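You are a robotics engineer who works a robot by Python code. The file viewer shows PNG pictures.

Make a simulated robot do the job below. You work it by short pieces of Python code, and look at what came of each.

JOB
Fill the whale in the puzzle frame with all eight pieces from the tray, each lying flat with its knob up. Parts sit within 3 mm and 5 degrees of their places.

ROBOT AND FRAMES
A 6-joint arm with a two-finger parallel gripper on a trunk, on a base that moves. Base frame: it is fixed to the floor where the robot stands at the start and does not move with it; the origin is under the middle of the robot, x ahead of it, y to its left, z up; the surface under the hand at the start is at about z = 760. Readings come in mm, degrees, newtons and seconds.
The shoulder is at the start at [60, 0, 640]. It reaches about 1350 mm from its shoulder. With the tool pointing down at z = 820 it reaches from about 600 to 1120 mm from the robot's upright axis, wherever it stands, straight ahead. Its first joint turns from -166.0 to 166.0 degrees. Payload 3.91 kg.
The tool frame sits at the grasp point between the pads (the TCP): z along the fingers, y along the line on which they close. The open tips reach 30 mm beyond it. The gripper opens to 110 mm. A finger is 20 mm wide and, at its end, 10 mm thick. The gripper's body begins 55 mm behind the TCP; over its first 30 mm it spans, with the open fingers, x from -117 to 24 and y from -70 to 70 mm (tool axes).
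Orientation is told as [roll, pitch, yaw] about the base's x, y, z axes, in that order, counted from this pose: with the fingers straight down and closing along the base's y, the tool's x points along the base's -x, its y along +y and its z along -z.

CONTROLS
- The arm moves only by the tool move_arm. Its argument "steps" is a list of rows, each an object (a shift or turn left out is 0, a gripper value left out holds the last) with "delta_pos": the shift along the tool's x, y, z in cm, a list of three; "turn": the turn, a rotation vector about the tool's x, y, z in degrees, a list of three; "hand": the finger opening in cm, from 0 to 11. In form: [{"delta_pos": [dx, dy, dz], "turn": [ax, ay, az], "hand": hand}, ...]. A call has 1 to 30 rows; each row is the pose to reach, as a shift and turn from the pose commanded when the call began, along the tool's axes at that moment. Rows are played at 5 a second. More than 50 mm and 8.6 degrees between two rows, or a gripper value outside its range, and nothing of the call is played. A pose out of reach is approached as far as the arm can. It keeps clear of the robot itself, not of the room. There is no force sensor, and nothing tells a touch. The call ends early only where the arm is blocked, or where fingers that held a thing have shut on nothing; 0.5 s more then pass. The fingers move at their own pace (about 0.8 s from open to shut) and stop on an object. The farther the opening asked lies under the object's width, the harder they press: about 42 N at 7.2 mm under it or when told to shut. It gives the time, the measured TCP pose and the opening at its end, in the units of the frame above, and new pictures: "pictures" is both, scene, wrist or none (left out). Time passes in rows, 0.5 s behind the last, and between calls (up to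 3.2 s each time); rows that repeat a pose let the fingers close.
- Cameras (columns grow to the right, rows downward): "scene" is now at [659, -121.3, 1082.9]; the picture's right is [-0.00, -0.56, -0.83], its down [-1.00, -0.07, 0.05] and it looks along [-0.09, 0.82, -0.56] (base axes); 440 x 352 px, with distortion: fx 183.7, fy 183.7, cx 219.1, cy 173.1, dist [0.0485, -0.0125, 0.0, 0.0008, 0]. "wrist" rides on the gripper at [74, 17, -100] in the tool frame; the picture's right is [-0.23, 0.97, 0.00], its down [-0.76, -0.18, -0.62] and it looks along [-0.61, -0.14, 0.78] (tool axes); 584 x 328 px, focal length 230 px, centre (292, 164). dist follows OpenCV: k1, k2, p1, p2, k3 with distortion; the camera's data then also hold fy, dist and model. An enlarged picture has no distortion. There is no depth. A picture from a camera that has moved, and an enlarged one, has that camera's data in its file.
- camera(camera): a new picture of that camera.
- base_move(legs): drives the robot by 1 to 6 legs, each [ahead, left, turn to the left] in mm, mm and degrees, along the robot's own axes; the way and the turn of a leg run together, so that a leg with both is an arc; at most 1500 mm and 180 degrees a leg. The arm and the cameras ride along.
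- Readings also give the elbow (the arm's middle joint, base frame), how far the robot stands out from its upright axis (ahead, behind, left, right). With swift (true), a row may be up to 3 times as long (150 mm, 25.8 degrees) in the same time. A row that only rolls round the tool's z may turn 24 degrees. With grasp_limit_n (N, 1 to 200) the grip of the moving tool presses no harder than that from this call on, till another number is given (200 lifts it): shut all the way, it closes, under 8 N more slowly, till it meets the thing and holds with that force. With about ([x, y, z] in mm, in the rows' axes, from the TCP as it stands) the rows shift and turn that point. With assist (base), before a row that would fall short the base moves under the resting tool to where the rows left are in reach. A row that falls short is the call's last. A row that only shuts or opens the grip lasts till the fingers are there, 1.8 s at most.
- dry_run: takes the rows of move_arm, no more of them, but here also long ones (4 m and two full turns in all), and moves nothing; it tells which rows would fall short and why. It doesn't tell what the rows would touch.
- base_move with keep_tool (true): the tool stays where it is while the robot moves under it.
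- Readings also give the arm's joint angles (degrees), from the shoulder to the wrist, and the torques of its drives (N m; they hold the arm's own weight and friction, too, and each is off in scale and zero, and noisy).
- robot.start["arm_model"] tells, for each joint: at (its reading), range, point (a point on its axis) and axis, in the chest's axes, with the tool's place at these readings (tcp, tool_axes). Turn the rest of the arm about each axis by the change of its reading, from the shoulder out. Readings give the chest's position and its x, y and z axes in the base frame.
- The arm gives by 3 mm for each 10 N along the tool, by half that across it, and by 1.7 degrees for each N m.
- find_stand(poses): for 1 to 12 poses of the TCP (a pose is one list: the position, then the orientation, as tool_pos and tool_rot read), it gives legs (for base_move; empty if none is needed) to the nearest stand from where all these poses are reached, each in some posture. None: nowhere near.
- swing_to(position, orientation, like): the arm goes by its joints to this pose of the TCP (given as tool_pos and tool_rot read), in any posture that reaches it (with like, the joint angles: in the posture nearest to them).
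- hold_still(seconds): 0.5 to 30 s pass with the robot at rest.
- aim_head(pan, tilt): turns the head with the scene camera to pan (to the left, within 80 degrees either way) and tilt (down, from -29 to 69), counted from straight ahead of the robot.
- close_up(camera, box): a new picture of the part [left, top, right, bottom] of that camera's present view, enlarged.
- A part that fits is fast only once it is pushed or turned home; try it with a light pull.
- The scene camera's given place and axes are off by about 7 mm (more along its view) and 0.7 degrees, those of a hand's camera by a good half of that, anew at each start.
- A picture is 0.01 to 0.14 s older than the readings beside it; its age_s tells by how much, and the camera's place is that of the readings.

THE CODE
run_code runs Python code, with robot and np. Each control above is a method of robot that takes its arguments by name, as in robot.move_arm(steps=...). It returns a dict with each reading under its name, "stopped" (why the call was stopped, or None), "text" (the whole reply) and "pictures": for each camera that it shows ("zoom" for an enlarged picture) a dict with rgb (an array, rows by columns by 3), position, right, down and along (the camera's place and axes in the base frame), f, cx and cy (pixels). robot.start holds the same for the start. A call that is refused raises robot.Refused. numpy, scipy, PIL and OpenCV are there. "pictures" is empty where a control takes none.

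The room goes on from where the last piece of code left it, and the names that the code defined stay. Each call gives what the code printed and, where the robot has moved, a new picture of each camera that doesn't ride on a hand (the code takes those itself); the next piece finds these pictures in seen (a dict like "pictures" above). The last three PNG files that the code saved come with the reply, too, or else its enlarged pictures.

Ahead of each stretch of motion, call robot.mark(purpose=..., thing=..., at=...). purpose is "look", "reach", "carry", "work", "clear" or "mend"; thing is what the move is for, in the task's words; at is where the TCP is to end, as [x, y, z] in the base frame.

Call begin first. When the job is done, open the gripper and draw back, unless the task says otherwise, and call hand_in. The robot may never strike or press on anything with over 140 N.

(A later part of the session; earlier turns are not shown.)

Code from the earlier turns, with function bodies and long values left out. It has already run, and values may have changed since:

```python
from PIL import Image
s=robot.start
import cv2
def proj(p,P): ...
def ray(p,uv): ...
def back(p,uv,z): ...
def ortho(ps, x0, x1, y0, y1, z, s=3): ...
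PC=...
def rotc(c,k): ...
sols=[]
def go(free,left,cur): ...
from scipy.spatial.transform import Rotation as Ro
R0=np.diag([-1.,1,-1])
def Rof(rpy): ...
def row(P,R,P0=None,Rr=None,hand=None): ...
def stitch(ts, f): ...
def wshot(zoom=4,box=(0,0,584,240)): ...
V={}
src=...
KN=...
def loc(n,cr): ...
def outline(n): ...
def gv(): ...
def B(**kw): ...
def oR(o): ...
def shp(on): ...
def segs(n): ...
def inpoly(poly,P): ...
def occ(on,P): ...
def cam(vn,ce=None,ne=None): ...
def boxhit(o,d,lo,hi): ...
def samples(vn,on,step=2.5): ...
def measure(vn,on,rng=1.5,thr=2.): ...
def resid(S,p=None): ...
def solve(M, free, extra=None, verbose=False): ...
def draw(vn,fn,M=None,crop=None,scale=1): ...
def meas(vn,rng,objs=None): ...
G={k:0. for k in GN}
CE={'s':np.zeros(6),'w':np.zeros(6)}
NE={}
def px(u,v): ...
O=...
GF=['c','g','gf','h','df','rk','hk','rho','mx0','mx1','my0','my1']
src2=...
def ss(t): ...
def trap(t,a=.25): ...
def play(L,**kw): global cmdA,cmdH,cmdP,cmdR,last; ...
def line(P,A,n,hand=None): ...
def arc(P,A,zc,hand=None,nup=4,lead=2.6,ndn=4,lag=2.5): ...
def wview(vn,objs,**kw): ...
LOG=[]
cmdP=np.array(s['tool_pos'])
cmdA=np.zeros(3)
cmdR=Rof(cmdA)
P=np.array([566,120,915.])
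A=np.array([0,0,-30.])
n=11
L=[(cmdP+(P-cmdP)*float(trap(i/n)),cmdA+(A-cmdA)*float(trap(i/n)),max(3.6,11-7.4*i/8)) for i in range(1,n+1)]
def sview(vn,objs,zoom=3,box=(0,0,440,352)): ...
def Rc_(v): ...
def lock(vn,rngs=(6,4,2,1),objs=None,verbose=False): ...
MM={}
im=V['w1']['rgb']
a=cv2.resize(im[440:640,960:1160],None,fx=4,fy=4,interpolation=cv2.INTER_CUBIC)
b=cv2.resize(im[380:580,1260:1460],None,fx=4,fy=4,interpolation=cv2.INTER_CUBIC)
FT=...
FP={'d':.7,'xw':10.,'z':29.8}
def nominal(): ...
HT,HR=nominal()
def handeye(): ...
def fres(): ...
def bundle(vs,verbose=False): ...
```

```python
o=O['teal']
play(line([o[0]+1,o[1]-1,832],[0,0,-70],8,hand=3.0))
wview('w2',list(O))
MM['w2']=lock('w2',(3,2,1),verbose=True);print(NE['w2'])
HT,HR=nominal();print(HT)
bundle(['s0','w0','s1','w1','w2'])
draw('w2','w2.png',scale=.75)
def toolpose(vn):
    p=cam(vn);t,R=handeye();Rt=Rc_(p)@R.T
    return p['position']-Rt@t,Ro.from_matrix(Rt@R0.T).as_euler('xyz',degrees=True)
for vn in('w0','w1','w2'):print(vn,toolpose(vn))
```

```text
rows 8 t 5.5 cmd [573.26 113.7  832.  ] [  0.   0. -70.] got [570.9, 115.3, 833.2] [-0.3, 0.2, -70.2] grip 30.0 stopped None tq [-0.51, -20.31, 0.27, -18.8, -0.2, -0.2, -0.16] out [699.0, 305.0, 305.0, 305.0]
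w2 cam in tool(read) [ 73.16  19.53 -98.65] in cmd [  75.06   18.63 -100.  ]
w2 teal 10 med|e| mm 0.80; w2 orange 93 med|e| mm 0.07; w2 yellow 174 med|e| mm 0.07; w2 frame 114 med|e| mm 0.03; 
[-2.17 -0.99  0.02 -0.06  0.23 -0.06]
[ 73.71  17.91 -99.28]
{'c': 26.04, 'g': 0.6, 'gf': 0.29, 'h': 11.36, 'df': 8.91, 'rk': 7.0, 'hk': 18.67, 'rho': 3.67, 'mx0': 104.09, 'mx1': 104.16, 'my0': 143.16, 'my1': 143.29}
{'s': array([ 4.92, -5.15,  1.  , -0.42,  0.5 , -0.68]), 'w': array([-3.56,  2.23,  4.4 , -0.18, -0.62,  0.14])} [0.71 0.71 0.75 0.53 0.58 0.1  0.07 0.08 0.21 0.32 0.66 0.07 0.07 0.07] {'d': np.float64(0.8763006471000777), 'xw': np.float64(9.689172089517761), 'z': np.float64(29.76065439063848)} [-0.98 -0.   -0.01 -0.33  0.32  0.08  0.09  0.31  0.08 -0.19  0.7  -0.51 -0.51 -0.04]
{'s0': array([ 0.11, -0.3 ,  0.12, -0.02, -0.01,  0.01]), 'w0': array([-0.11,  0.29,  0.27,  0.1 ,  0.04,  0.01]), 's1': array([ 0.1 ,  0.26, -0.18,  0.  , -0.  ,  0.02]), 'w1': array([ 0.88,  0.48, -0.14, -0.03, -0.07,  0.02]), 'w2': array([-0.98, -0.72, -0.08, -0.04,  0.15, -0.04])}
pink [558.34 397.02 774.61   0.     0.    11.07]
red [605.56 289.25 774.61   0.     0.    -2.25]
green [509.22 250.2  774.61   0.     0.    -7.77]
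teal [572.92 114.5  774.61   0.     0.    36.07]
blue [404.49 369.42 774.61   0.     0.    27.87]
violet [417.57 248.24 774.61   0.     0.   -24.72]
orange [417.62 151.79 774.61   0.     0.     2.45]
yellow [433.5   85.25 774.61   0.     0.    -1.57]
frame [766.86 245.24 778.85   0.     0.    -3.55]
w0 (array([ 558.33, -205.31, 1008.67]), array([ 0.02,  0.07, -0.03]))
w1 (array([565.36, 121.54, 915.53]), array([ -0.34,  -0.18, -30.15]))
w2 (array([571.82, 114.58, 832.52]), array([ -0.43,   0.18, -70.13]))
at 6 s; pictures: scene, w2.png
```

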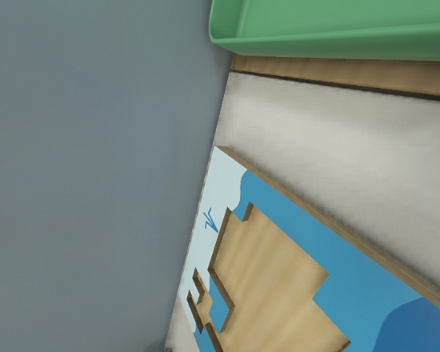

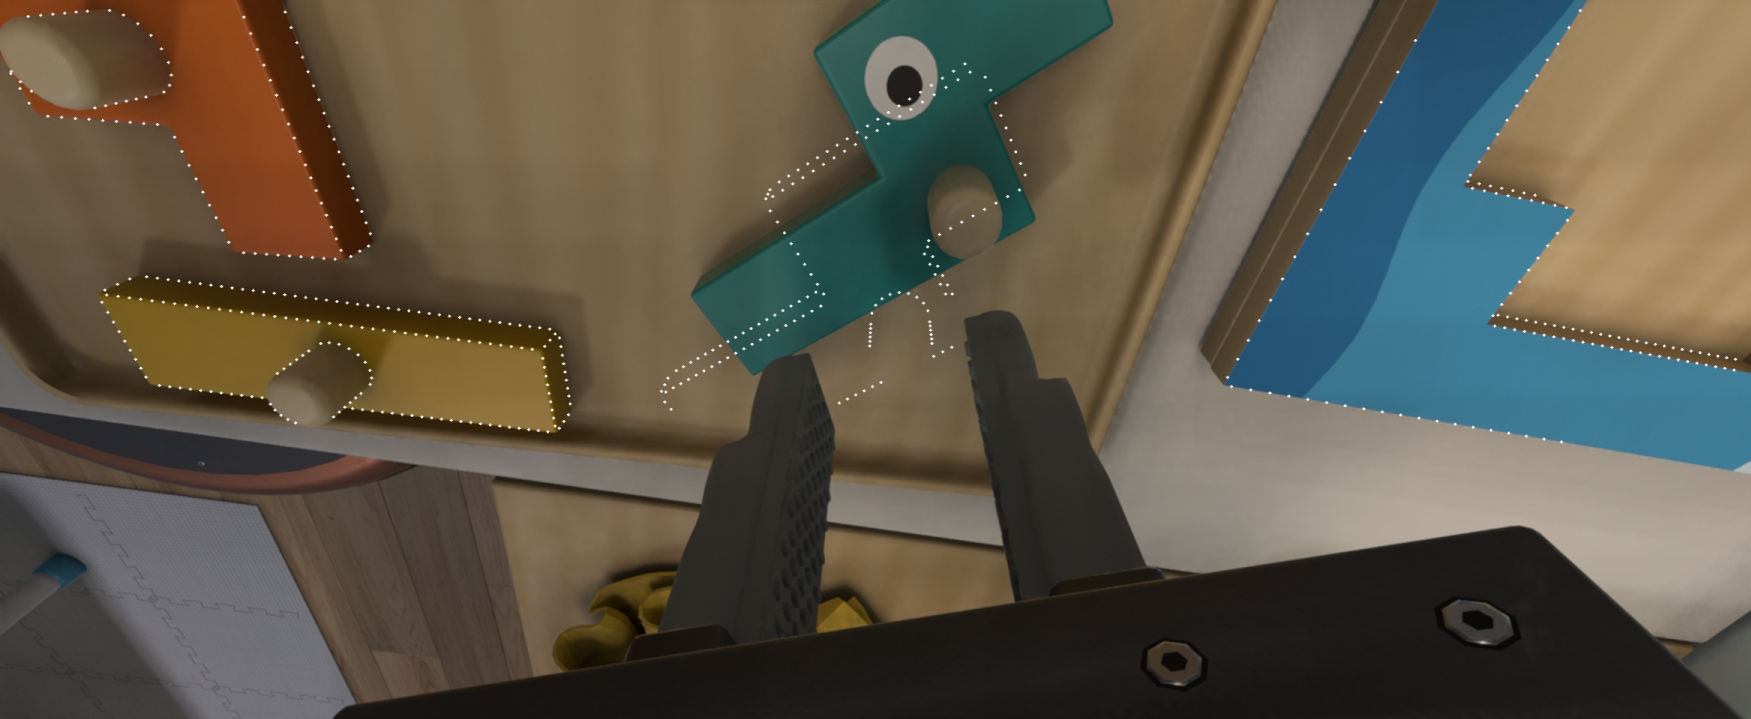

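```python
zt=O['teal'][2]
q=back(cam('w2'),np.array([[1035,218],[753,376],[815,52]])/.75,zt);print(q)
th=np.degrees(np.arctan2(*(q[0]-q[1])[[1,0]]));R=Ro.from_euler('z',th,degrees=True).as_matrix()
c=q[0]-R@[12.4,-12.4,0]
O['teal:b']=np.r_[c[:2],zt,0,0,th]
NOW=[n if n!='teal' else 'teal:b' for n in list(PC)+['frame']]
V['w2']['objs']=list(NOW)
def fitobj(vn,on,idx=(0,1,5),rngs=(3,1.5,.8),sig=None):
    for rng in rngs:
        M=meas(vn,rng,[on]);sd=solve(M,[([(O[on],i)],None,20) for i in idx],verbose=rng==rngs[-1])
    print(on,O[on],'sd',sd)
MM['w2']=lock('w2',(2,1),['frame','orange','yellow'])
fitobj('w2','teal:b')
wview('w2b',NOW);lock('w2b',(3,2,1),['frame','orange','yellow']);print(NE['w2b'],V['w2b']['position'],V['w2']['position'])
fitobj('w2b','teal:b')
k=O['teal:b'].copy();fitobj('w2b','teal:b',range(6));O['teal:b'][:]=k
draw('w2b','w2.png',scale=.75)
print(last['text'])
```

```text
[[598.92 141.57 774.61]
 [537.76  95.23 774.61]
 [549.58 166.89 774.61]]
w2 teal:b 128 med|e| mm 0.12; 
teal:b [582.07 143.51 774.61   0.     0.    36.78] sd [0.05 0.05 0.09]
w2b cam in tool(read) [ 73.16  19.53 -98.65] in cmd [  75.06   18.63 -100.  ]
[-0.95 -0.75 -0.1  -0.02  0.16 -0.04] [565.1 190.6 932. ] [565.1 190.6 932. ]
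w2b teal:b 128 med|e| mm 0.13; 
teal:b [582.07 143.51 774.61   0.     0.    36.78] sd [0.05 0.05 0.09]
w2b teal:b 126 med|e| mm 0.07; 
teal:b [582.11 143.54 774.79   2.14  -0.21  36.93] sd [0.06 0.11 0.4  0.49 0.35 0.11]
time: 5.5
tool_pos: [570.9, 115.3, 833.2]
tool_rot: [-0.3, 0.2, -70.2]
grip_width: 30.0
joint angles: [-12.7, -3.6, 0.0, 119.2, 0.2, 64.6, 82.7]
joint torques: [-0.51, -20.31, 0.27, -18.8, -0.2, -0.2, -0.16]
elbow: [65.7, 2.9, 1235.1]
joints allow a turn about the tool's z of: [90.0, -250.0]
robot x, y, heading: [0.6, -1.0, -0.2]
stands out: [699.0, 305.0, 305.0, 305.0]
chest position: [63.0, 0.7, 639.3]
chest axes: [[1.0, 0.0, -0.0026], [0.0, 1.0, -0.0004], [0.0026, 0.0004, 1.0]]
head pan, tilt: [55.8, 5.1]
at 6 s; pictures: w2.png
```

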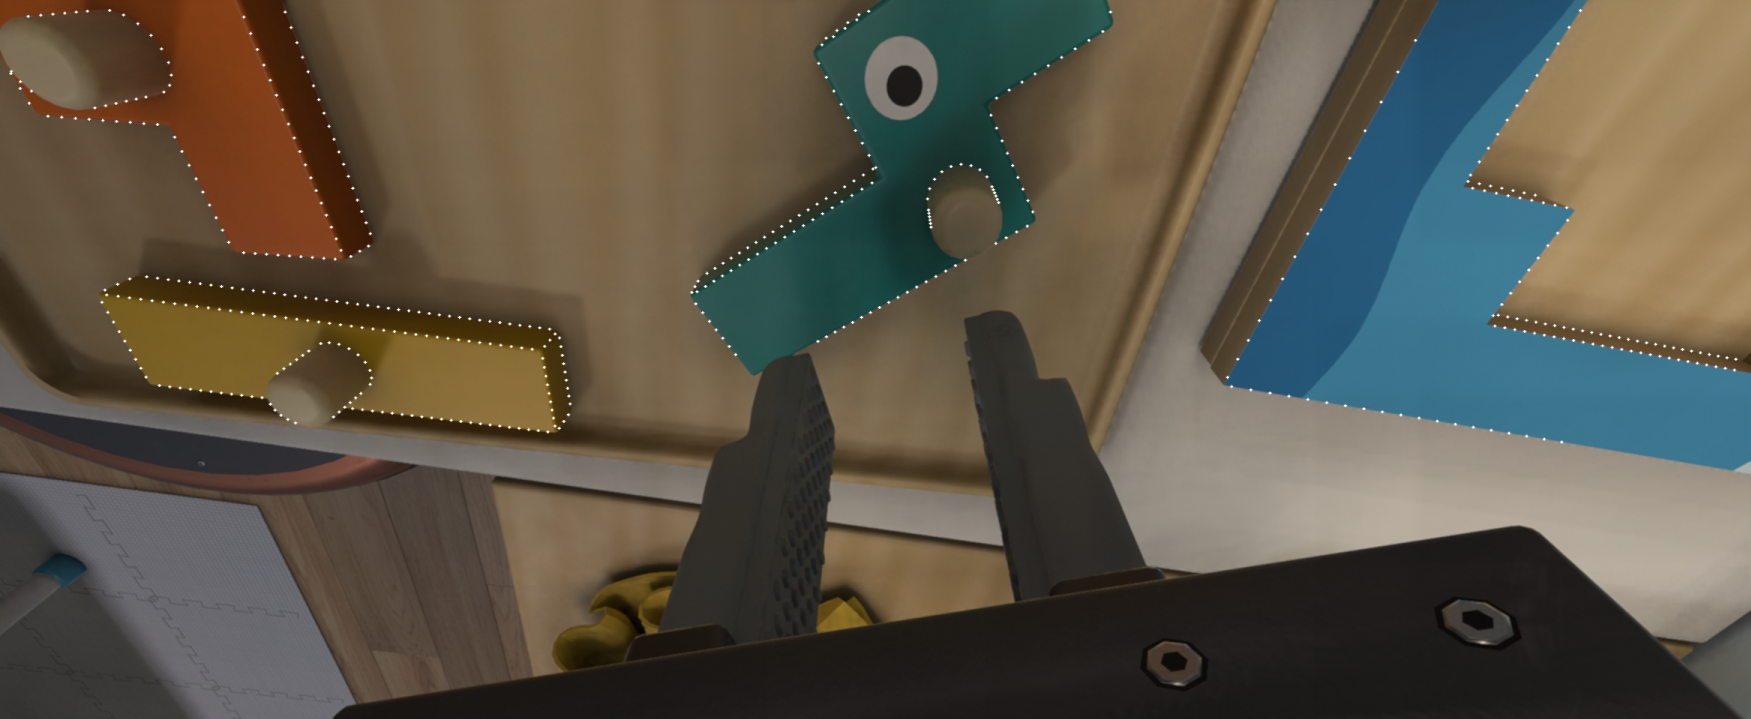

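```python
del V['w2b']
tp,ta=toolpose('w2');off=tp-cmdP;print(off)
o=O['teal:b'];P=np.array([o[0],o[1],o[2]+33])-off
robot.mark(purpose='reach',thing='teal puzzle piece',at=[float(v) for v in P])
L=[]
for i in range(1,8):
    Q=cmdP+(P-cmdP)*ss(i/4);Q[2]=cmdP[2]+(P[2]-cmdP[2])*ss((i-2.7)/4.3);L.append((Q,cmdA,None))
play(L)
wview('w3',NOW)
MM['w3']=lock('w3',(3,2,1),['frame','orange','yellow'],verbose=True);print(NE['w3'],toolpose('w3'))
fitobj('w3','teal:b')
draw('w3','w.png',scale=.75)
```

```text
[-1.41  0.86  0.49]
rows 7 t 7.4 cmd [583.48 142.66 807.12] [  0.   0. -70.] got [582.4, 143.8, 810.8] [-0.3, 0.2, -70.1] grip 30.0 stopped None tq [-0.31, -21.97, 0.49, -18.85, -0.05, -0.08, 0.02] out [710.0, 305.0, 305.0, 305.0]
w3 cam in tool(read) [ 75.28  18.11 -97.93] in cmd [  76.35   18.13 -101.78]
w3 frame 71 med|e| mm 0.02; w3 orange 107 med|e| mm 0.08; w3 yellow 174 med|e| mm 0.08; 
[ 0.74 -1.34 -0.08  0.01  0.04  0.06] (array([582.55, 143.92, 809.43]), array([ -0.44,   0.21, -70.1 ]))
w3 teal:b 133 med|e| mm 0.11; 
teal:b [582.11 143.62 774.61   0.     0.    36.77] sd [0.05 0.06 0.09]
at 7 s; pictures: scene, w.png
```

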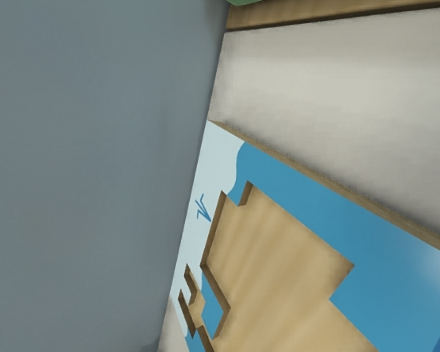

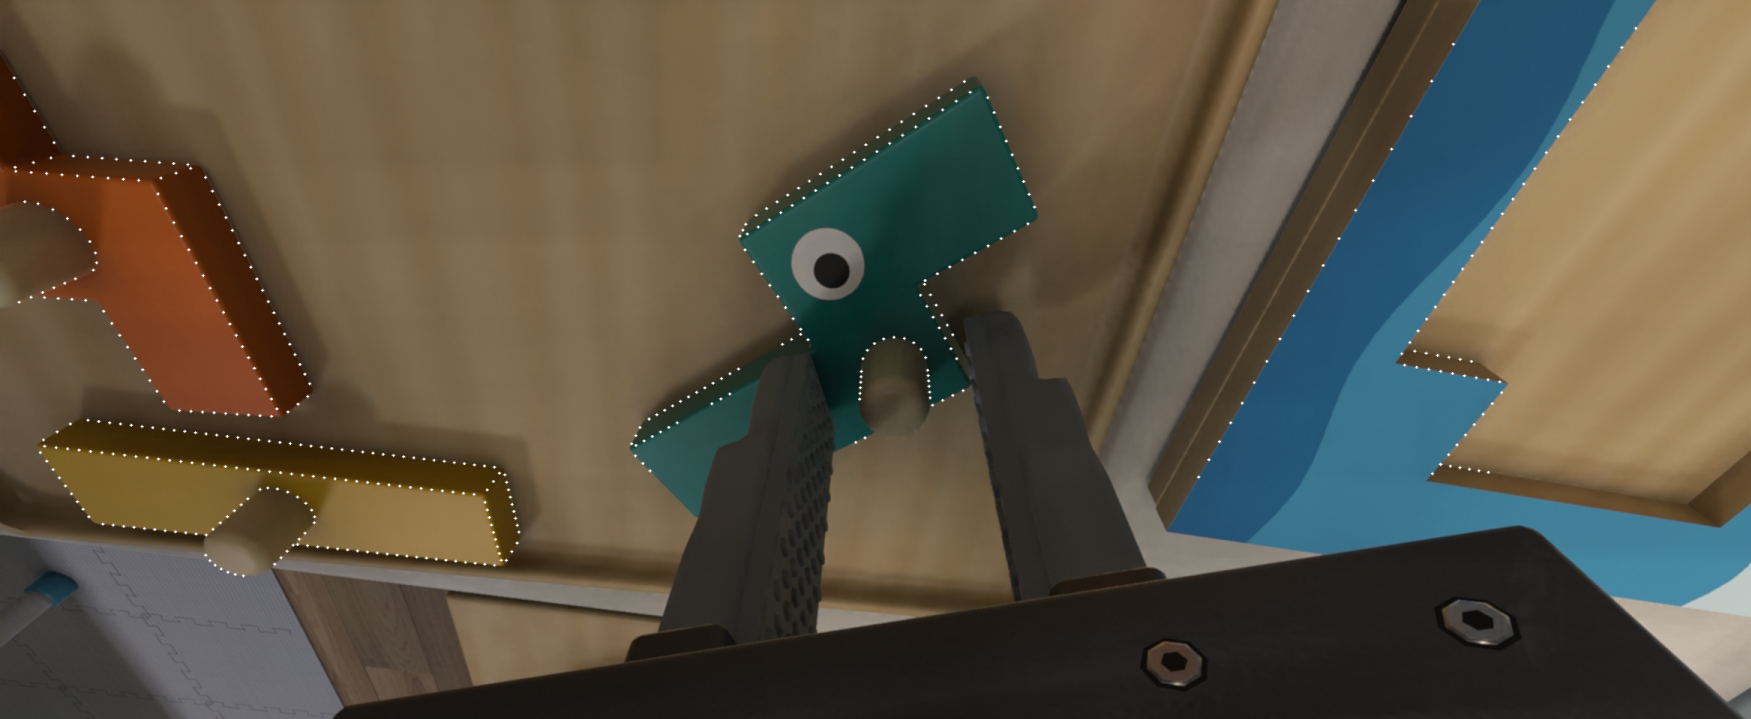

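```python
P=cmdP+[0,0,-1.5]
play([(P,cmdA,2.2),(P,cmdA,0.)])
wview('w4',NOW)
lock('w4',(3,2,1),['frame','orange','yellow'],verbose=True);print(NE['w4'],toolpose('w4'))
O['teal:h']=O['teal:b'].copy();NOW[NOW.index('teal:b')]='teal:h';V['w4']['objs']=list(NOW)
fitobj('w4','teal:h')
def inhand(vn,on):
    tp,ta=toolpose(vn);Rt=Ro.from_euler('xyz',ta,degrees=True).as_matrix();o=O[on]
    return np.r_[Rt.T@(o[:3]-tp),Ro.from_matrix(Rt.T@oR(o)).as_euler('xyz',degrees=True)]
IH=inhand('w4','teal:h');print(IH)
draw('w4','w.png',scale=.75)
```

```text
rows 2 t 8.0 cmd [583.48 142.66 805.62] [  0.   0. -70.] got [581.6, 145.6, 809.1] [0.0, 0.2, -70.0] grip 12.2 stopped None tq [-0.77, -20.9, 0.26, -17.51, 0.0, 0.1, -0.22] out [709.0, 305.0, 305.0, 305.0]
w4 cam in tool(read) [ 72.01  17.14 -99.15] in cmd [  75.07   16.38 -102.88]
w4 frame 63 med|e| mm 0.02; w4 orange 104 med|e| mm 0.08; w4 yellow 175 med|e| mm 0.08; 
[ 1.05  0.1  -0.54 -0.05  0.03 -0.06] (array([582.32, 143.9 , 808.37]), array([ -0.1 ,   0.23, -70.09]))
w4 teal:h 112 med|e| mm 0.25; 
teal:h [582.6  143.58 774.61   0.     0.    36.78] sd [0.06 0.07 0.09]
[  0.53   0.21 -33.75  -0.25  -0.03 106.87]
at 8 s; pictures: scene, w.png
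```

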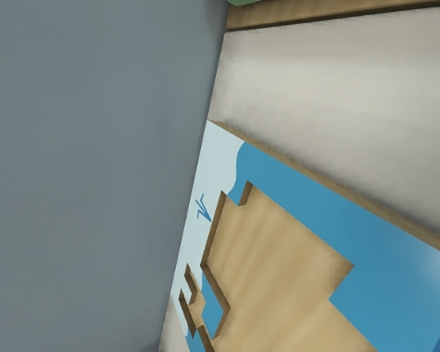

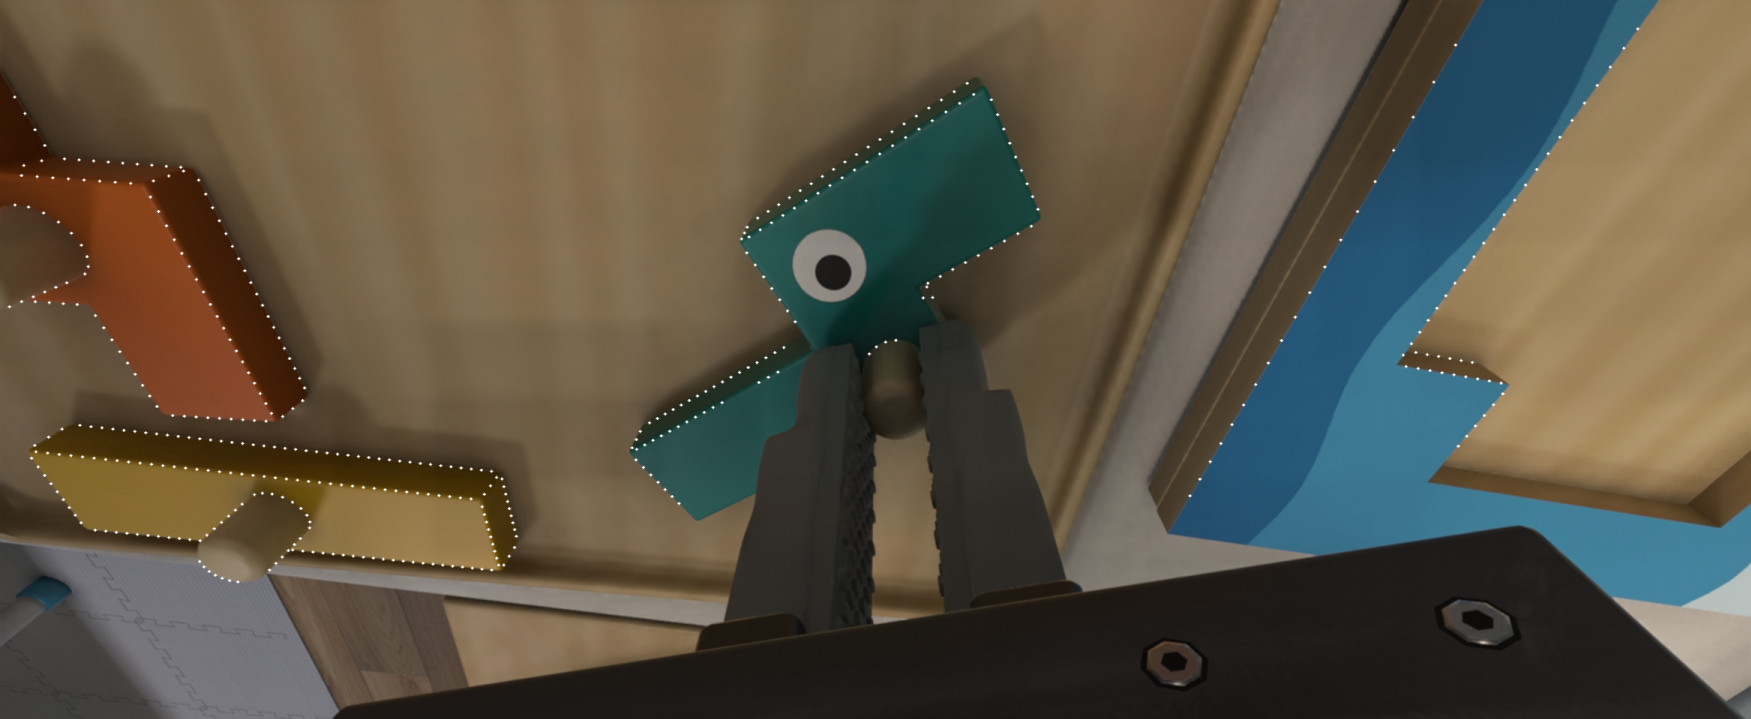

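```python
src=src.replace("GN=['c','g',","GN=['b','c','g',")
src=src.replace("out.append((top[i],top[i-1],1.,'top'));out.append((top[i]+dz,top[i-1]+dz,.6,'bot'));out.append((top[i],top[i]+dz,.5,'vert'))",
"""e1=L[i]-L[i-1];e2=L[(i+1)%len(L)]-L[i];n1=np.array([e1[1],-e1[0],0])/np.linalg.norm(e1);n2=np.array([e2[1],-e2[0],0])/np.linalg.norm(e2);Z=np.array([0,0,1.])
            out.append((top[i],top[i-1],1.,('top',n1,Z)));out.append((top[i]+dz,top[i-1]+dz,.8,('bot',n1,-Z)))
            if e1[0]*e2[1]-e1[1]*e2[0]>0: out.append((top[i],top[i]+dz,.8,('vert',n1,n2)))""")
src=src.replace("Bs.append(a+(b-a)*t);T.append(d/l);W.append(w);K.append(kind)",
"""bb=a+(b-a)*t;w2=w;kk=kind
            if not isinstance(kind,str):
                kk,n1,n2=kind;vv=R.T@(p['position']-o[:3])-bb@g;a1=vv@n1;a2=vv@n2
                if a1<0 and a2<0: continue
                if a1>0 and a2>0:
                    m=(n1+n2)/2**.5;w2=.3
                    if min(a1,a2)<.15*max(a1,a2): continue
                else: m=(abs(a2)*n1+abs(a1)*n2)/np.hypot(a1,a2)
                bb=bb+B(b=m-n1-n2)
            Bs.append(bb);T.append(d/l);W.append(w2);K.append(kk)""")
src=src.replace("r=(z<-.05)&(z>-G['h'])&inpoly(L*G['c']-N*(G['g']+.02),Q)","e=G['b']*.45+.03;r=(z<-e)&(z>-G['h']+e)&inpoly(L*G['c']-N*(G['g']+e),Q)")
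src=src.replace("return r|((z>0)&(z<G['hk']-1)&(np.hypot(Q[...,0]-G[n+'_kx'],Q[...,1]-G[n+'_ky'])<G['rk']-.1))",
"return r|((z>0)&(np.hypot(np.maximum(np.hypot(Q[...,0],Q[...,1])-G['rk']+G['rho'],0),np.maximum(z-G['hk']+G['rho'],0))<G['rho']-.15))")
open('fit.py','w').write(src);exec(src);G['b']=.6;G['g']=.45;G['h']=11.7;GF=['b']+GF
HT=np.array([74.,17.5,-99.4])
for it in range(2):
    for vn in ('s0','w0','s1','w1','w2','w3'): MM[vn]=meas(vn,.8,[o for o in V[vn]['objs'] if ':' not in o])
    bundle(['s0','w0','s1','w1','w2','w3'],it==1)
for vn in('w2','w3'):
    O['teal:b'][2:5]=[O['teal'][2],0,0];fitobj(vn,'teal:b',rngs=(1,.8));fitobj(vn,'teal:b',range(6),rngs=(.8,));print(toolpose(vn))
lock('w4',(2,1),['frame','orange','yellow'],verbose=True)
O['teal:h'][2]=O['teal'][2];fitobj('w4','teal:h',rngs=(1,.8));fitobj('w4','teal:h',range(6),rngs=(1,.8));print(inhand('w4','teal:h'),toolpose('w4'))
```

```text
{'b': 0.8, 'c': 26.04, 'g': 0.46, 'gf': 0.29, 'h': 11.94, 'df': 8.95, 'rk': 7.02, 'hk': 18.22, 'rho': 3.47, 'mx0': 104.11, 'mx1': 104.17, 'my0': 143.19, 'my1': 143.28}
{'s': array([ 4.69, -5.06,  1.42, -0.38,  0.49, -0.69]), 'w': array([-3.2 ,  2.32,  4.57, -0.18, -0.58,  0.15])} [0.69 0.69 0.75 0.51 0.57 0.1  0.07 0.09 0.2  0.32 0.66 0.06 0.07 0.06] {'d': np.float64(0.8901929979764973), 'xw': np.float64(9.69320038283788), 'z': np.float64(29.760454205505486)} [-0.97  0.01 -0.01 -0.3   0.28  0.09  0.03  0.29  0.08 -0.18  0.69 -0.49 -0.44 -0.05]
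{'s0': array([ 0.14, -0.32,  0.1 , -0.02, -0.  ,  0.01]), 'w0': array([-0.08,  0.2 ,  0.17,  0.09,  0.02,  0.01]), 's1': array([ 0.08,  0.29, -0.15,  0.  , -0.  ,  0.02]), 'w1': array([ 0.74,  0.65, -0.13, -0.03, -0.06, -0.01]), 'w2': array([-1.3 , -0.13, -0.03, -0.02,  0.12, -0.07]), 'w3': array([ 0.41, -0.7 ,  0.04, -0.01,  0.01,  0.05])}
pink [558.8  397.47 774.86   0.     0.    11.04]
red [605.99 289.76 774.86   0.     0.    -2.28]
green [509.66 250.76 774.86   0.     0.    -7.75]
teal [573.22 115.05 774.86   0.     0.    36.05]
blue [404.97 369.87 774.86   0.     0.    27.74]
violet [418.05 248.65 774.86   0.     0.   -24.77]
orange [418.01 152.4  774.86   0.     0.     2.43]
yellow [433.89  85.84 774.86   0.     0.    -1.62]
frame [767.18 245.67 778.88   0.     0.    -3.58]
teal:b [582.11 143.62 774.61   0.     0.    36.77]
teal:h [582.6  143.58 774.61   0.     0.    36.78]
s0 pink 159 med|e| mm 0.11; s0 red 198 med|e| mm 0.08; s0 green 177 med|e| mm 0.06; s0 teal 202 med|e| mm 0.05; s0 blue 187 med|e| mm 0.05; s0 violet 181 med|e| mm 0.05; s0 orange 181 med|e| mm 0.04; s0 yellow 181 med|e| mm 0.07; s0 frame 729 med|e| mm 0.03; w0 frame 92 med|e| mm 0.03; w0 teal 14 med|e| mm 0.10; s1 frame 671 med|e| mm 0.02; s1 red 176 med|e| mm 0.04; s1 pink 147 med|e| mm 0.11; w1 red 8 med|e| mm 0.08; w1 teal 189 med|e| mm 0.04; w1 yellow 45 med|e| mm 0.03; w1 frame 272 med|e| mm 0.03; w2 orange 96 med|e| mm 0.05; w2 yellow 179 med|e| mm 0.04; w2 frame 117 med|e| mm 0.01; w3 orange 107 med|e| mm 0.06; w3 yellow 179 med|e| mm 0.05; w3 frame 74 med|e| mm 0.02; 
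{'b': 0.81, 'c': 26.04, 'g': 0.46, 'gf': 0.29, 'h': 11.95, 'df': 8.95, 'rk': 7.02, 'hk': 18.2, 'rho': 3.44, 'mx0': 104.1, 'mx1': 104.17, 'my0': 143.18, 'my1': 143.28}
{'s': array([ 4.69, -5.05,  1.43, -0.37,  0.49, -0.69]), 'w': array([-3.2 ,  2.32,  4.57, -0.18, -0.58,  0.15])} [0.69 0.68 0.75 0.51 0.57 0.1  0.07 0.08 0.2  0.32 0.66 0.06 0.07 0.06] {'d': np.float64(0.8904398712154362), 'xw': np.float64(9.693275584254044), 'z': np.float64(29.760278934101212)} [-0.97  0.02 -0.01 -0.29  0.28  0.08  0.03  0.29  0.08 -0.18  0.69 -0.49 -0.44 -0.05]
{'s0': array([ 0.14, -0.32,  0.09, -0.02, -0.  ,  0.01]), 'w0': array([-0.08,  0.2 ,  0.17,  0.09,  0.02,  0.01]), 's1': array([ 0.08,  0.29, -0.15,  0.  , -0.  ,  0.01]), 'w1': array([ 0.75,  0.65, -0.13, -0.03, -0.06, -0.01]), 'w2': array([-1.31, -0.13, -0.03, -0.02,  0.12, -0.07]), 'w3': array([ 0.42, -0.7 ,  0.04, -0.01,  0.01,  0.05])}
pink [558.81 397.47 774.86   0.     0.    11.02]
red [606.   289.77 774.86   0.     0.    -2.28]
green [509.66 250.76 774.86   0.     0.    -7.75]
teal [573.22 115.05 774.86   0.     0.    36.05]
blue [404.99 369.87 774.86   0.     0.    27.74]
violet [418.05 248.65 774.86   0.     0.   -24.77]
orange [418.02 152.4  774.86   0.     0.     2.43]
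yellow [433.9   85.85 774.86   0.     0.    -1.63]
frame [767.19 245.67 778.88   0.     0.    -3.58]
teal:b [582.11 143.62 774.61   0.     0.    36.77]
teal:h [582.6  143.58 774.61   0.     0.    36.78]
w2 teal:b 133 med|e| mm 0.05; 
teal:b [582.21 144.03 774.86   0.     0.    36.61] sd [0.04 0.05 0.08]
w2 teal:b 133 med|e| mm 0.04; 
teal:b [582.23 144.   774.78   0.39  -0.05  36.66] sd [0.06 0.11 0.35 0.53 0.3  0.11]
(array([571.98, 115.04, 832.44]), array([ -0.39,   0.19, -70.16]))
w3 teal:b 145 med|e| mm 0.04; 
teal:b [582.2  144.07 774.86   0.     0.    36.64] sd [0.05 0.05 0.08]
w3 teal:b 145 med|e| mm 0.04; 
teal:b [582.21 144.05 774.82   0.08  -0.06  36.66] sd [0.05 0.11 0.25 0.39 0.26 0.1 ]
(array([582.71, 144.43, 809.42]), array([ -0.41,   0.18, -70.11]))
w4 frame 65 med|e| mm 0.02; w4 orange 104 med|e| mm 0.05; w4 yellow 179 med|e| mm 0.06; 
w4 teal:h 121 med|e| mm 0.04; 
teal:h [582.56 144.24 774.86   0.     0.    36.68] sd [0.06 0.06 0.08]
w4 teal:h 119 med|e| mm 0.05; 
teal:h [582.64 144.11 774.43   0.82   0.29  36.66] sd [0.1  0.14 0.45 0.79 0.39 0.1 ]
[  0.44   0.07 -33.93   0.59   0.28 106.77] (array([582.51, 144.4 , 808.36]), array([ -0.08,   0.21, -70.11]))
at 8 s; pictures: none, as the robot has not moved
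```

```python
src3=r'''
def wrap(a): return (a+180)%360-180
def Rz(a): return Ro.from_euler('z',a,degrees=True).as_matrix()
def target(n):
    q=sols[0][n];k=q[1];cr=np.array(rotc(KN[n],k))+q[2:4];f=O[FR]
    return np.r_[f[:3]+Rz(f[5])@np.r_[loc('frame',cr)*G['c'],3.],0,0,wrap(f[5]+90*k+FLIP.get(n,0))]
def err(on):
    t=target(shp(on));o=O[on];return np.r_[Rz(O[FR][5]).T@(o[:3]-t[:3]),wrap(o[5]-t[5])]
def setnow(n,tag):
    i=[shp(x) for x in NOW].index(n);on=n+':'+tag;O[on]=O[NOW[i]].copy();NOW[i]=on;return on
def cur(n): return NOW[[shp(x) for x in NOW].index(n)]
def newview(ref,rngs=(3,2,1,.6)):
    global VI
    for k in V: V[k].pop('fl',None)
    VI+=1;vn='w%d'%VI;wview(vn,NOW);lock(vn,rngs,ref,verbose=True)
    tp,ta=toolpose(vn);print('NE',NE[vn],'tool',tp,ta,'off',tp-cmdP,ta-cmdA);return vn
def fitheld(vn,on,sz=.15,st=.4):
    tp,ta=toolpose(vn);Rt=Ro.from_euler('xyz',ta,degrees=True).as_matrix()
    O[on][:3]=tp+Rt@IH[:3];O[on][3:]=Ro.from_matrix(Rt@oR(IH)).as_euler('xyz',degrees=True)
    ex=lambda: ((inhand(vn,on)-IH)[:5])/[1,1,sz,st,st]
    for rng in (2,1,.6):
        solve(meas(vn,rng,[on]),[([(O[on],i)],None,20) for i in range(6)],extra=ex,verbose=rng==.6)
    print(on,O[on],'inhand change',wrap(inhand(vn,on)-IH),'ERR(frame x,y,z,yaw)',err(on))
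def carry(n,z,off=np.zeros(2),zc=868):
    t=target(n);d=wrap(t[5]-IH[5]);P=np.r_[t[:2]-(Rz(d)@IH[:3])[:2]-off,z]
    L=arc(P,[0,0,d],zc);print(P,d,len(L))
    dr=robot.dry_run(steps=[row(p,Rof(a),hand=h) for p,a,h in L])['text'];assert 'every row' in dr,dr
    robot.mark(purpose='carry',thing=NAME(n),at=[float(P[0]),float(P[1]),float(t[2]-IH[2])])
    play(L)
def NAME(n): return ('purple' if n=='violet' else n)+' puzzle piece'
'''
exec(src3);FR='frame';FLIP={};VI=4
O['teal:h'][2:5]=[O['teal'][2],0,0];fitobj('w4','teal:h',rngs=(.8,));IH=inhand('w4','teal:h');print(IH)
for n in PC: print(n,target(n))
carry('teal',828,off=np.array([-1,1.5]),zc=855)
vn=newview([FR]);fitheld(vn,'teal:h');draw(vn,'w.png',scale=.75)
```

```text
w4 teal:h 120 med|e| mm 0.05; 
teal:h [582.56 144.24 774.86   0.     0.    36.68] sd [0.06 0.06 0.08]
[  0.29   0.04 -33.49  -0.23  -0.02 106.79]
pink [702.21 249.74 781.88   0.     0.    86.42]
red [811.05 321.2  781.88   0.     0.   176.42]
green [755.   259.48 781.88   0.     0.    -3.58]
teal [773.67 140.9  781.88   0.     0.    -3.58]
blue [778.55 218.87 781.88   0.     0.   176.42]
violet [723.32 170.14 781.88   0.     0.   -93.58]
orange [758.26 311.46 781.88   0.     0.    86.42]
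yellow [763.93 193.69 781.88   0.     0.    -3.58]
[774.74 139.68 828.  ] -110.36781670429254 12
rows 12 t 10.8 cmd [774.74 139.68 828.  ] [   0.      0.   -110.37] got [772.8, 140.6, 830.2] [-0.2, -0.2, -110.6] grip 12.2 stopped None tq [-0.63, -38.98, 0.07, -20.08, -0.21, -0.12, -0.13] out [839.0, 305.0, 305.0, 305.0]
w5 cam in tool(read) [ 73.16  17.86 -99.12] in cmd [  73.62   16.36 -101.  ]
w5 frame 172 med|e| mm 0.05; 
NE [ 1.07  0.72 -0.25 -0.04 -0.04  0.12] tool [773.83 140.44 829.69] [  -0.21   -0.22 -110.46] off [-0.91  0.77  1.69] [-0.21 -0.22 -0.09]
w5 teal:h 129 med|e| mm 0.05; 
teal:h [773.65 140.04 796.22  -0.22   0.31  -3.7 ] inhand change [ 0.03  0.06  0.03  0.15  0.06 -0.03] ERR(frame x,y,z,yaw) [ 0.02 -0.86 14.33 -0.12]
at 11 s; pictures: scene, w.png
```

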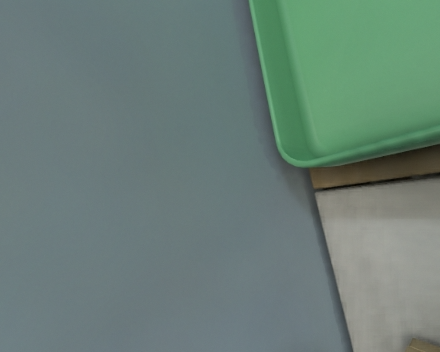

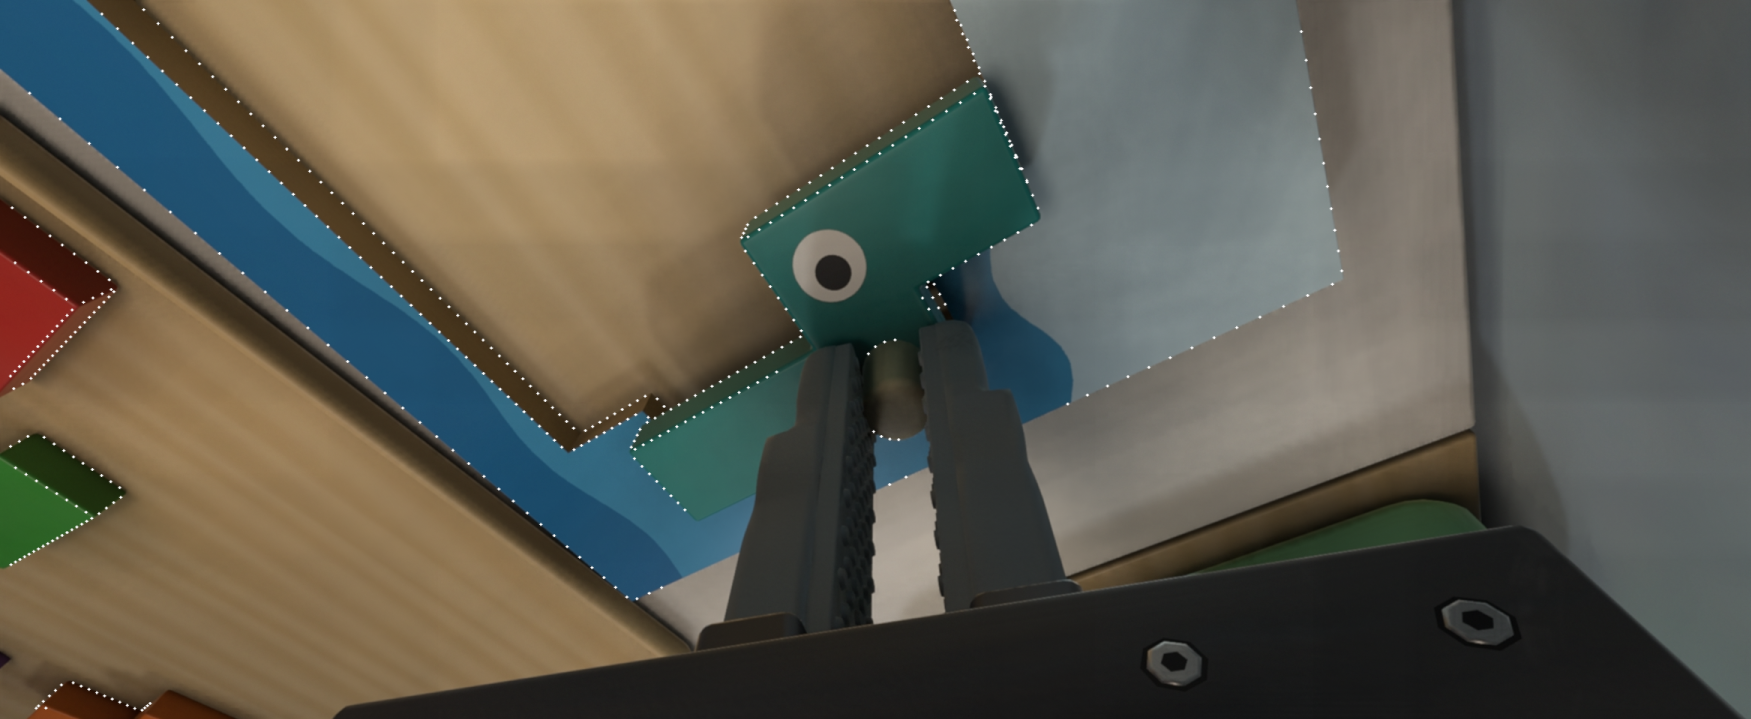

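```python
def adjust(on,dz,bias=(0,0),n=2,gain=1.):
    e=err(on);d=-Rz(O[FR][5])@np.r_[e[:2]-bias,0]*gain
    P=cmdP+d;A=cmdA-[0,0,e[3]*gain]
    return [(P+[0,0,dz*ss(i/n)],A,None) for i in range(1,n+1)]
play(adjust('teal:h',-4.3))
vn=newview([FR]);fitheld(vn,'teal:h')
```

```text
rows 2 t 11.6 cmd [774.77 140.53 823.7 ] [   0.      0.   -110.25] got [772.6, 141.5, 826.1] [-0.2, -0.2, -110.5] grip 12.2 stopped None tq [0.18, -40.27, -0.4, -20.2, -0.06, 0.01, -0.14] out [839.0, 305.0, 305.0, 305.0]
w6 cam in tool(read) [ 72.61  17.75 -98.52] in cmd [  73.03   16.05 -100.6 ]
w6 frame 163 med|e| mm 0.04; 
NE [ 1.54  1.3  -0.2   0.04  0.07  0.1 ] tool [773.77 141.47 825.03] [  -0.3    -0.19 -110.48] off [-1.    0.93  1.33] [-0.3  -0.19 -0.23]
w6 teal:h 130 med|e| mm 0.05; 
teal:h [773.59 141.1  791.59  -0.11   0.43  -3.74] inhand change [ 0.01  0.1   0.05  0.21  0.1  -0.05] ERR(frame x,y,z,yaw) [-0.09  0.2   9.71 -0.16]
at 12 s; pictures: scene, 221_zoom.png, 222_zoom.png, 223_zoom.png
```

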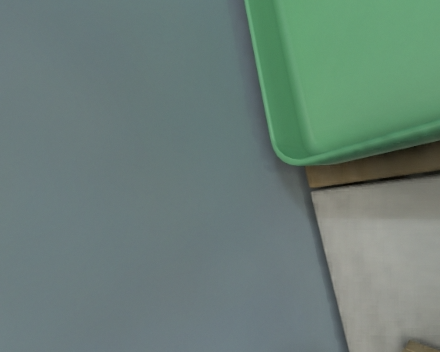

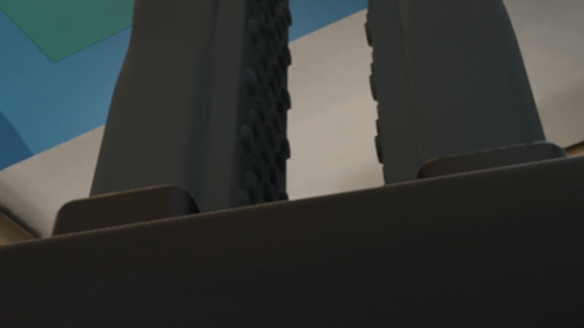

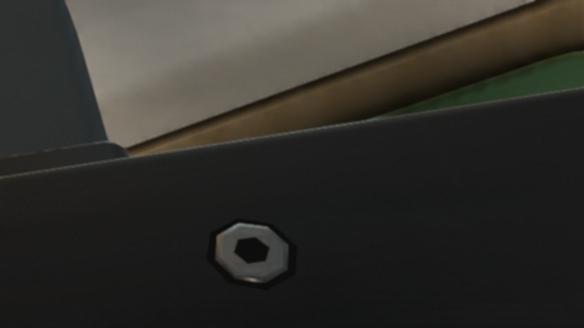

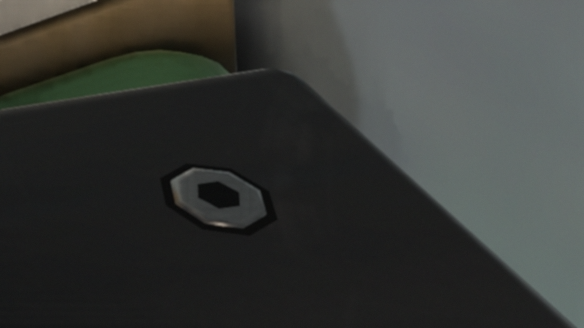

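```python
play(adjust('teal:h',-10.2,bias=(0,-.1),n=3))
vn=newview([FR]);fitheld(vn,'teal:h');draw(vn,'w.png',scale=.75)
```

```text
rows 3 t 12.6 cmd [774.84 140.23 813.5 ] [   0.      0.   -110.09] got [772.4, 141.5, 816.4] [-0.2, 0.1, -110.3] grip 12.2 stopped None tq [-0.28, -37.72, 0.13, -17.99, -0.14, 0.46, -0.09] out [839.0, 305.0, 305.0, 305.0]
w7 cam in tool(read) [ 72.73  18.56 -98.14] in cmd [  72.85   16.44 -101.1 ]
w7 frame 157 med|e| mm 0.04; 
NE [ 1.78  0.77  0.46 -0.04  0.05  0.12] tool [774.48 140.7  815.72] [  -0.2    -0.06 -110.4 ] off [-0.36  0.47  2.22] [-0.2  -0.06 -0.31]
w7 teal:h 129 med|e| mm 0.05; 
teal:h [774.25 140.4  782.22  -0.2    0.25  -3.67] inhand change [ 0.04 -0.03 -0.01  0.02  0.06 -0.06] ERR(frame x,y,z,yaw) [ 0.61 -0.46  0.34 -0.09]
at 13 s; pictures: scene, w.png
```

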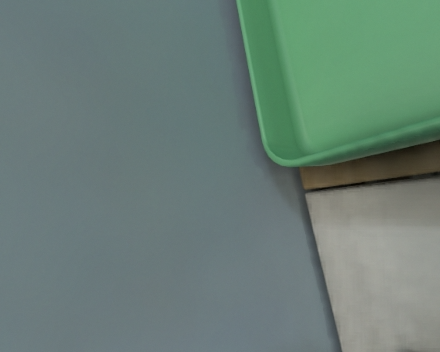

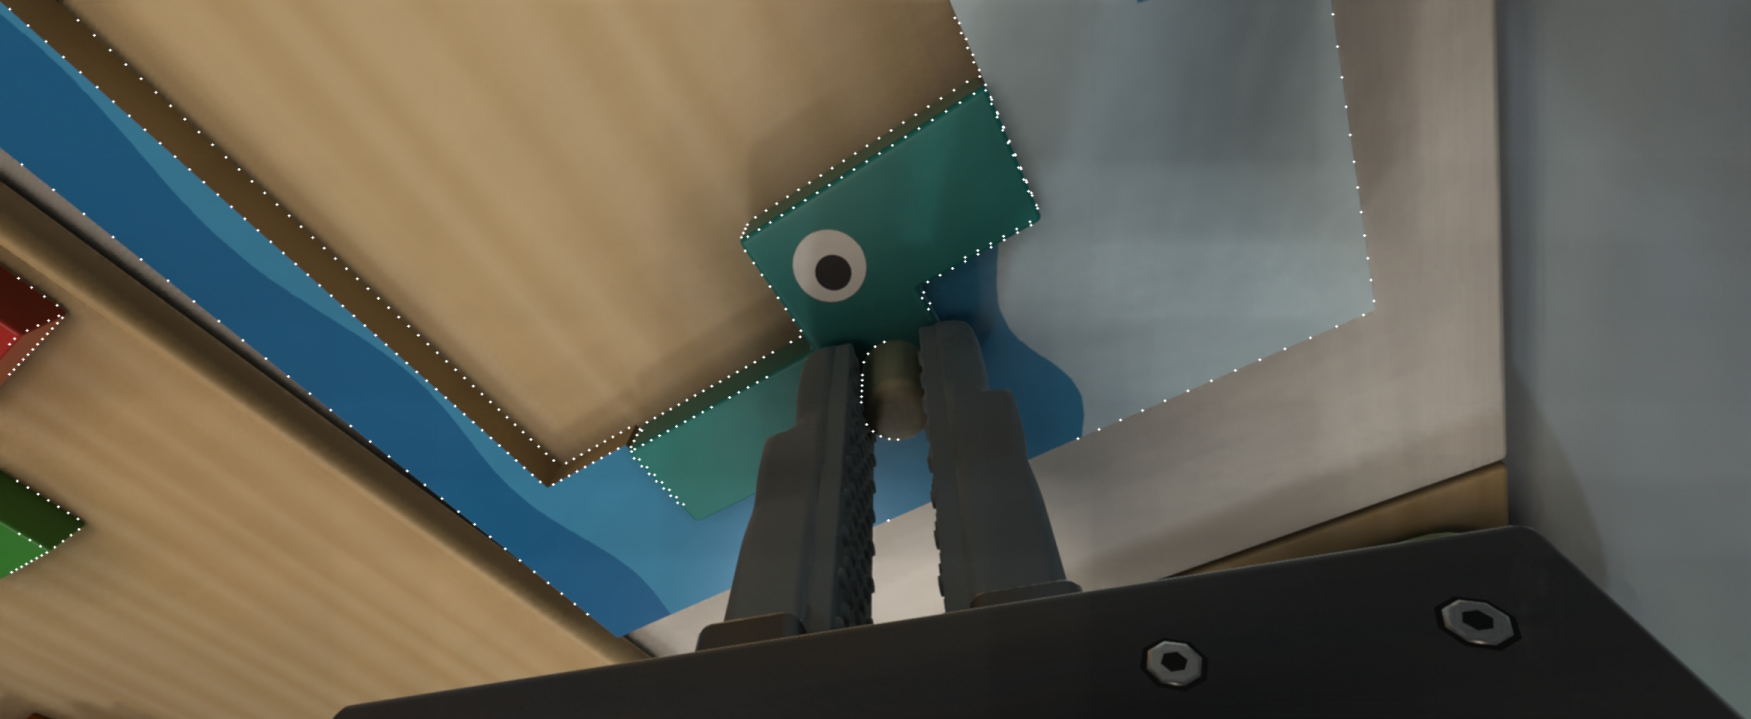

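```python
src4=r'''
def release(n,z=842,hand=2.6):
    P=cmdP.copy();P[2]=z
    robot.mark(purpose='clear',thing=NAME(n),at=[float(v) for v in P])
    play([(cmdP,cmdA,hand),(cmdP+[0,0,.3],cmdA,hand)]+line(P,cmdA,3,hand))
    on=setnow(n,'p');O[on][2:5]=[target(n)[2],0,0];PLACED.append(on)
    vn=newview([FR])
    for q in PLACED:
        if len(samples(vn,q)['uv'])>50:
            fitobj(vn,q,rngs=(1,.5) if q==on else (.5,));print('   placed err',err(q))
    draw(vn,'r.png',scale=.6)
def reach(n,yawplace,off=np.array([-1,1.])):
    o=O[cur(n)];d=yawplace-DEL.get(n,wrap(target(n)[5]-o[5]));P=np.r_[o[:2]-off,832]
    L=arc(P,[0,0,d],850,hand=3.0,nup=3,lead=0,ndn=4,lag=.5)
    dr=robot.dry_run(steps=[row(p,Rof(a),hand=h) for p,a,h in L])['text'];assert 'every row' in dr,dr
    robot.mark(purpose='reach',thing=NAME(n),at=[float(P[0]),float(P[1]),808.])
    play(L)
    vn=newview([q for q in NOW if q not in PLACED])
    on=setnow(n,'h');fitobj(vn,on,rngs=(2,1,.6));print('was',O[n],'rel',inhand(vn,on));draw(vn,'w.png',scale=.6)
    return vn
'''
exec(src4);PLACED=[];DEL={}
release('teal')
vn=reach('violet',-100)
```

```text
rows 5 t 14.5 cmd [774.84 140.23 842.  ] [   0.      0.   -110.09] got [773.4, 142.5, 843.6] [0.0, -0.1, -109.8] grip 26.4 stopped None tq [0.12, -39.1, -0.11, -19.34, -0.12, -0.07, -0.12] out [838.0, 305.0, 305.0, 305.0]
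w8 cam in tool(read) [ 74.19  18.5  -99.23] in cmd [  76.09   16.   -100.7 ]
w8 frame 179 med|e| mm 0.03; 
NE [ 0.31 -0.41 -0.61 -0.01 -0.    0.05] tool [774.26 142.11 842.9 ] [  -0.15   -0.13 -109.92] off [-0.58  1.88  0.9 ] [-0.15 -0.13  0.16]
w8 teal:p 154 med|e| mm 0.07; 
teal:p [773.88 140.44 781.88   0.     0.    -3.71] sd [0.07 0.05 0.09]
   placed err [ 0.24 -0.44  0.   -0.13]
rows 13 t 17.4 cmd [419.05 247.65 832.  ] [  0.     0.   -31.19] got [417.4, 249.5, 834.7] [-0.4, 0.0, -31.3] grip 30.3 stopped None tq [0.49, -11.54, 0.0, -19.44, -0.03, -0.22, -0.1] out [567.0, 305.0, 328.0, 305.0]
w9 cam in tool(read) [ 73.8   17.53 -97.32] in cmd [ 76.14  19.08 -99.9 ]
w9 pink 95 med|e| mm 0.14; w9 red 1 med|e| mm 0.11; w9 green 23 med|e| mm 0.06; w9 violet 150 med|e| mm 0.06; w9 orange 40 med|e| mm 0.04; w9 yellow 52 med|e| mm 0.05; 
NE [ 0.47  0.29  1.13  0.    0.08 -0.05] tool [417.88 249.96 833.52] [ -0.36   0.23 -31.35] off [-1.17  2.31  1.52] [-0.36  0.23 -0.16]
w9 violet:h 146 med|e| mm 0.06; 
violet:h [418.04 248.67 774.86   0.     0.   -24.8 ] sd [0.05 0.05 0.12]
was [418.05 248.65 774.86   0.     0.   -24.77] rel [  1.04  -0.65 -58.66   0.33  -0.27   6.55]
at 17 s; pictures: scene, r.png, w.png
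```

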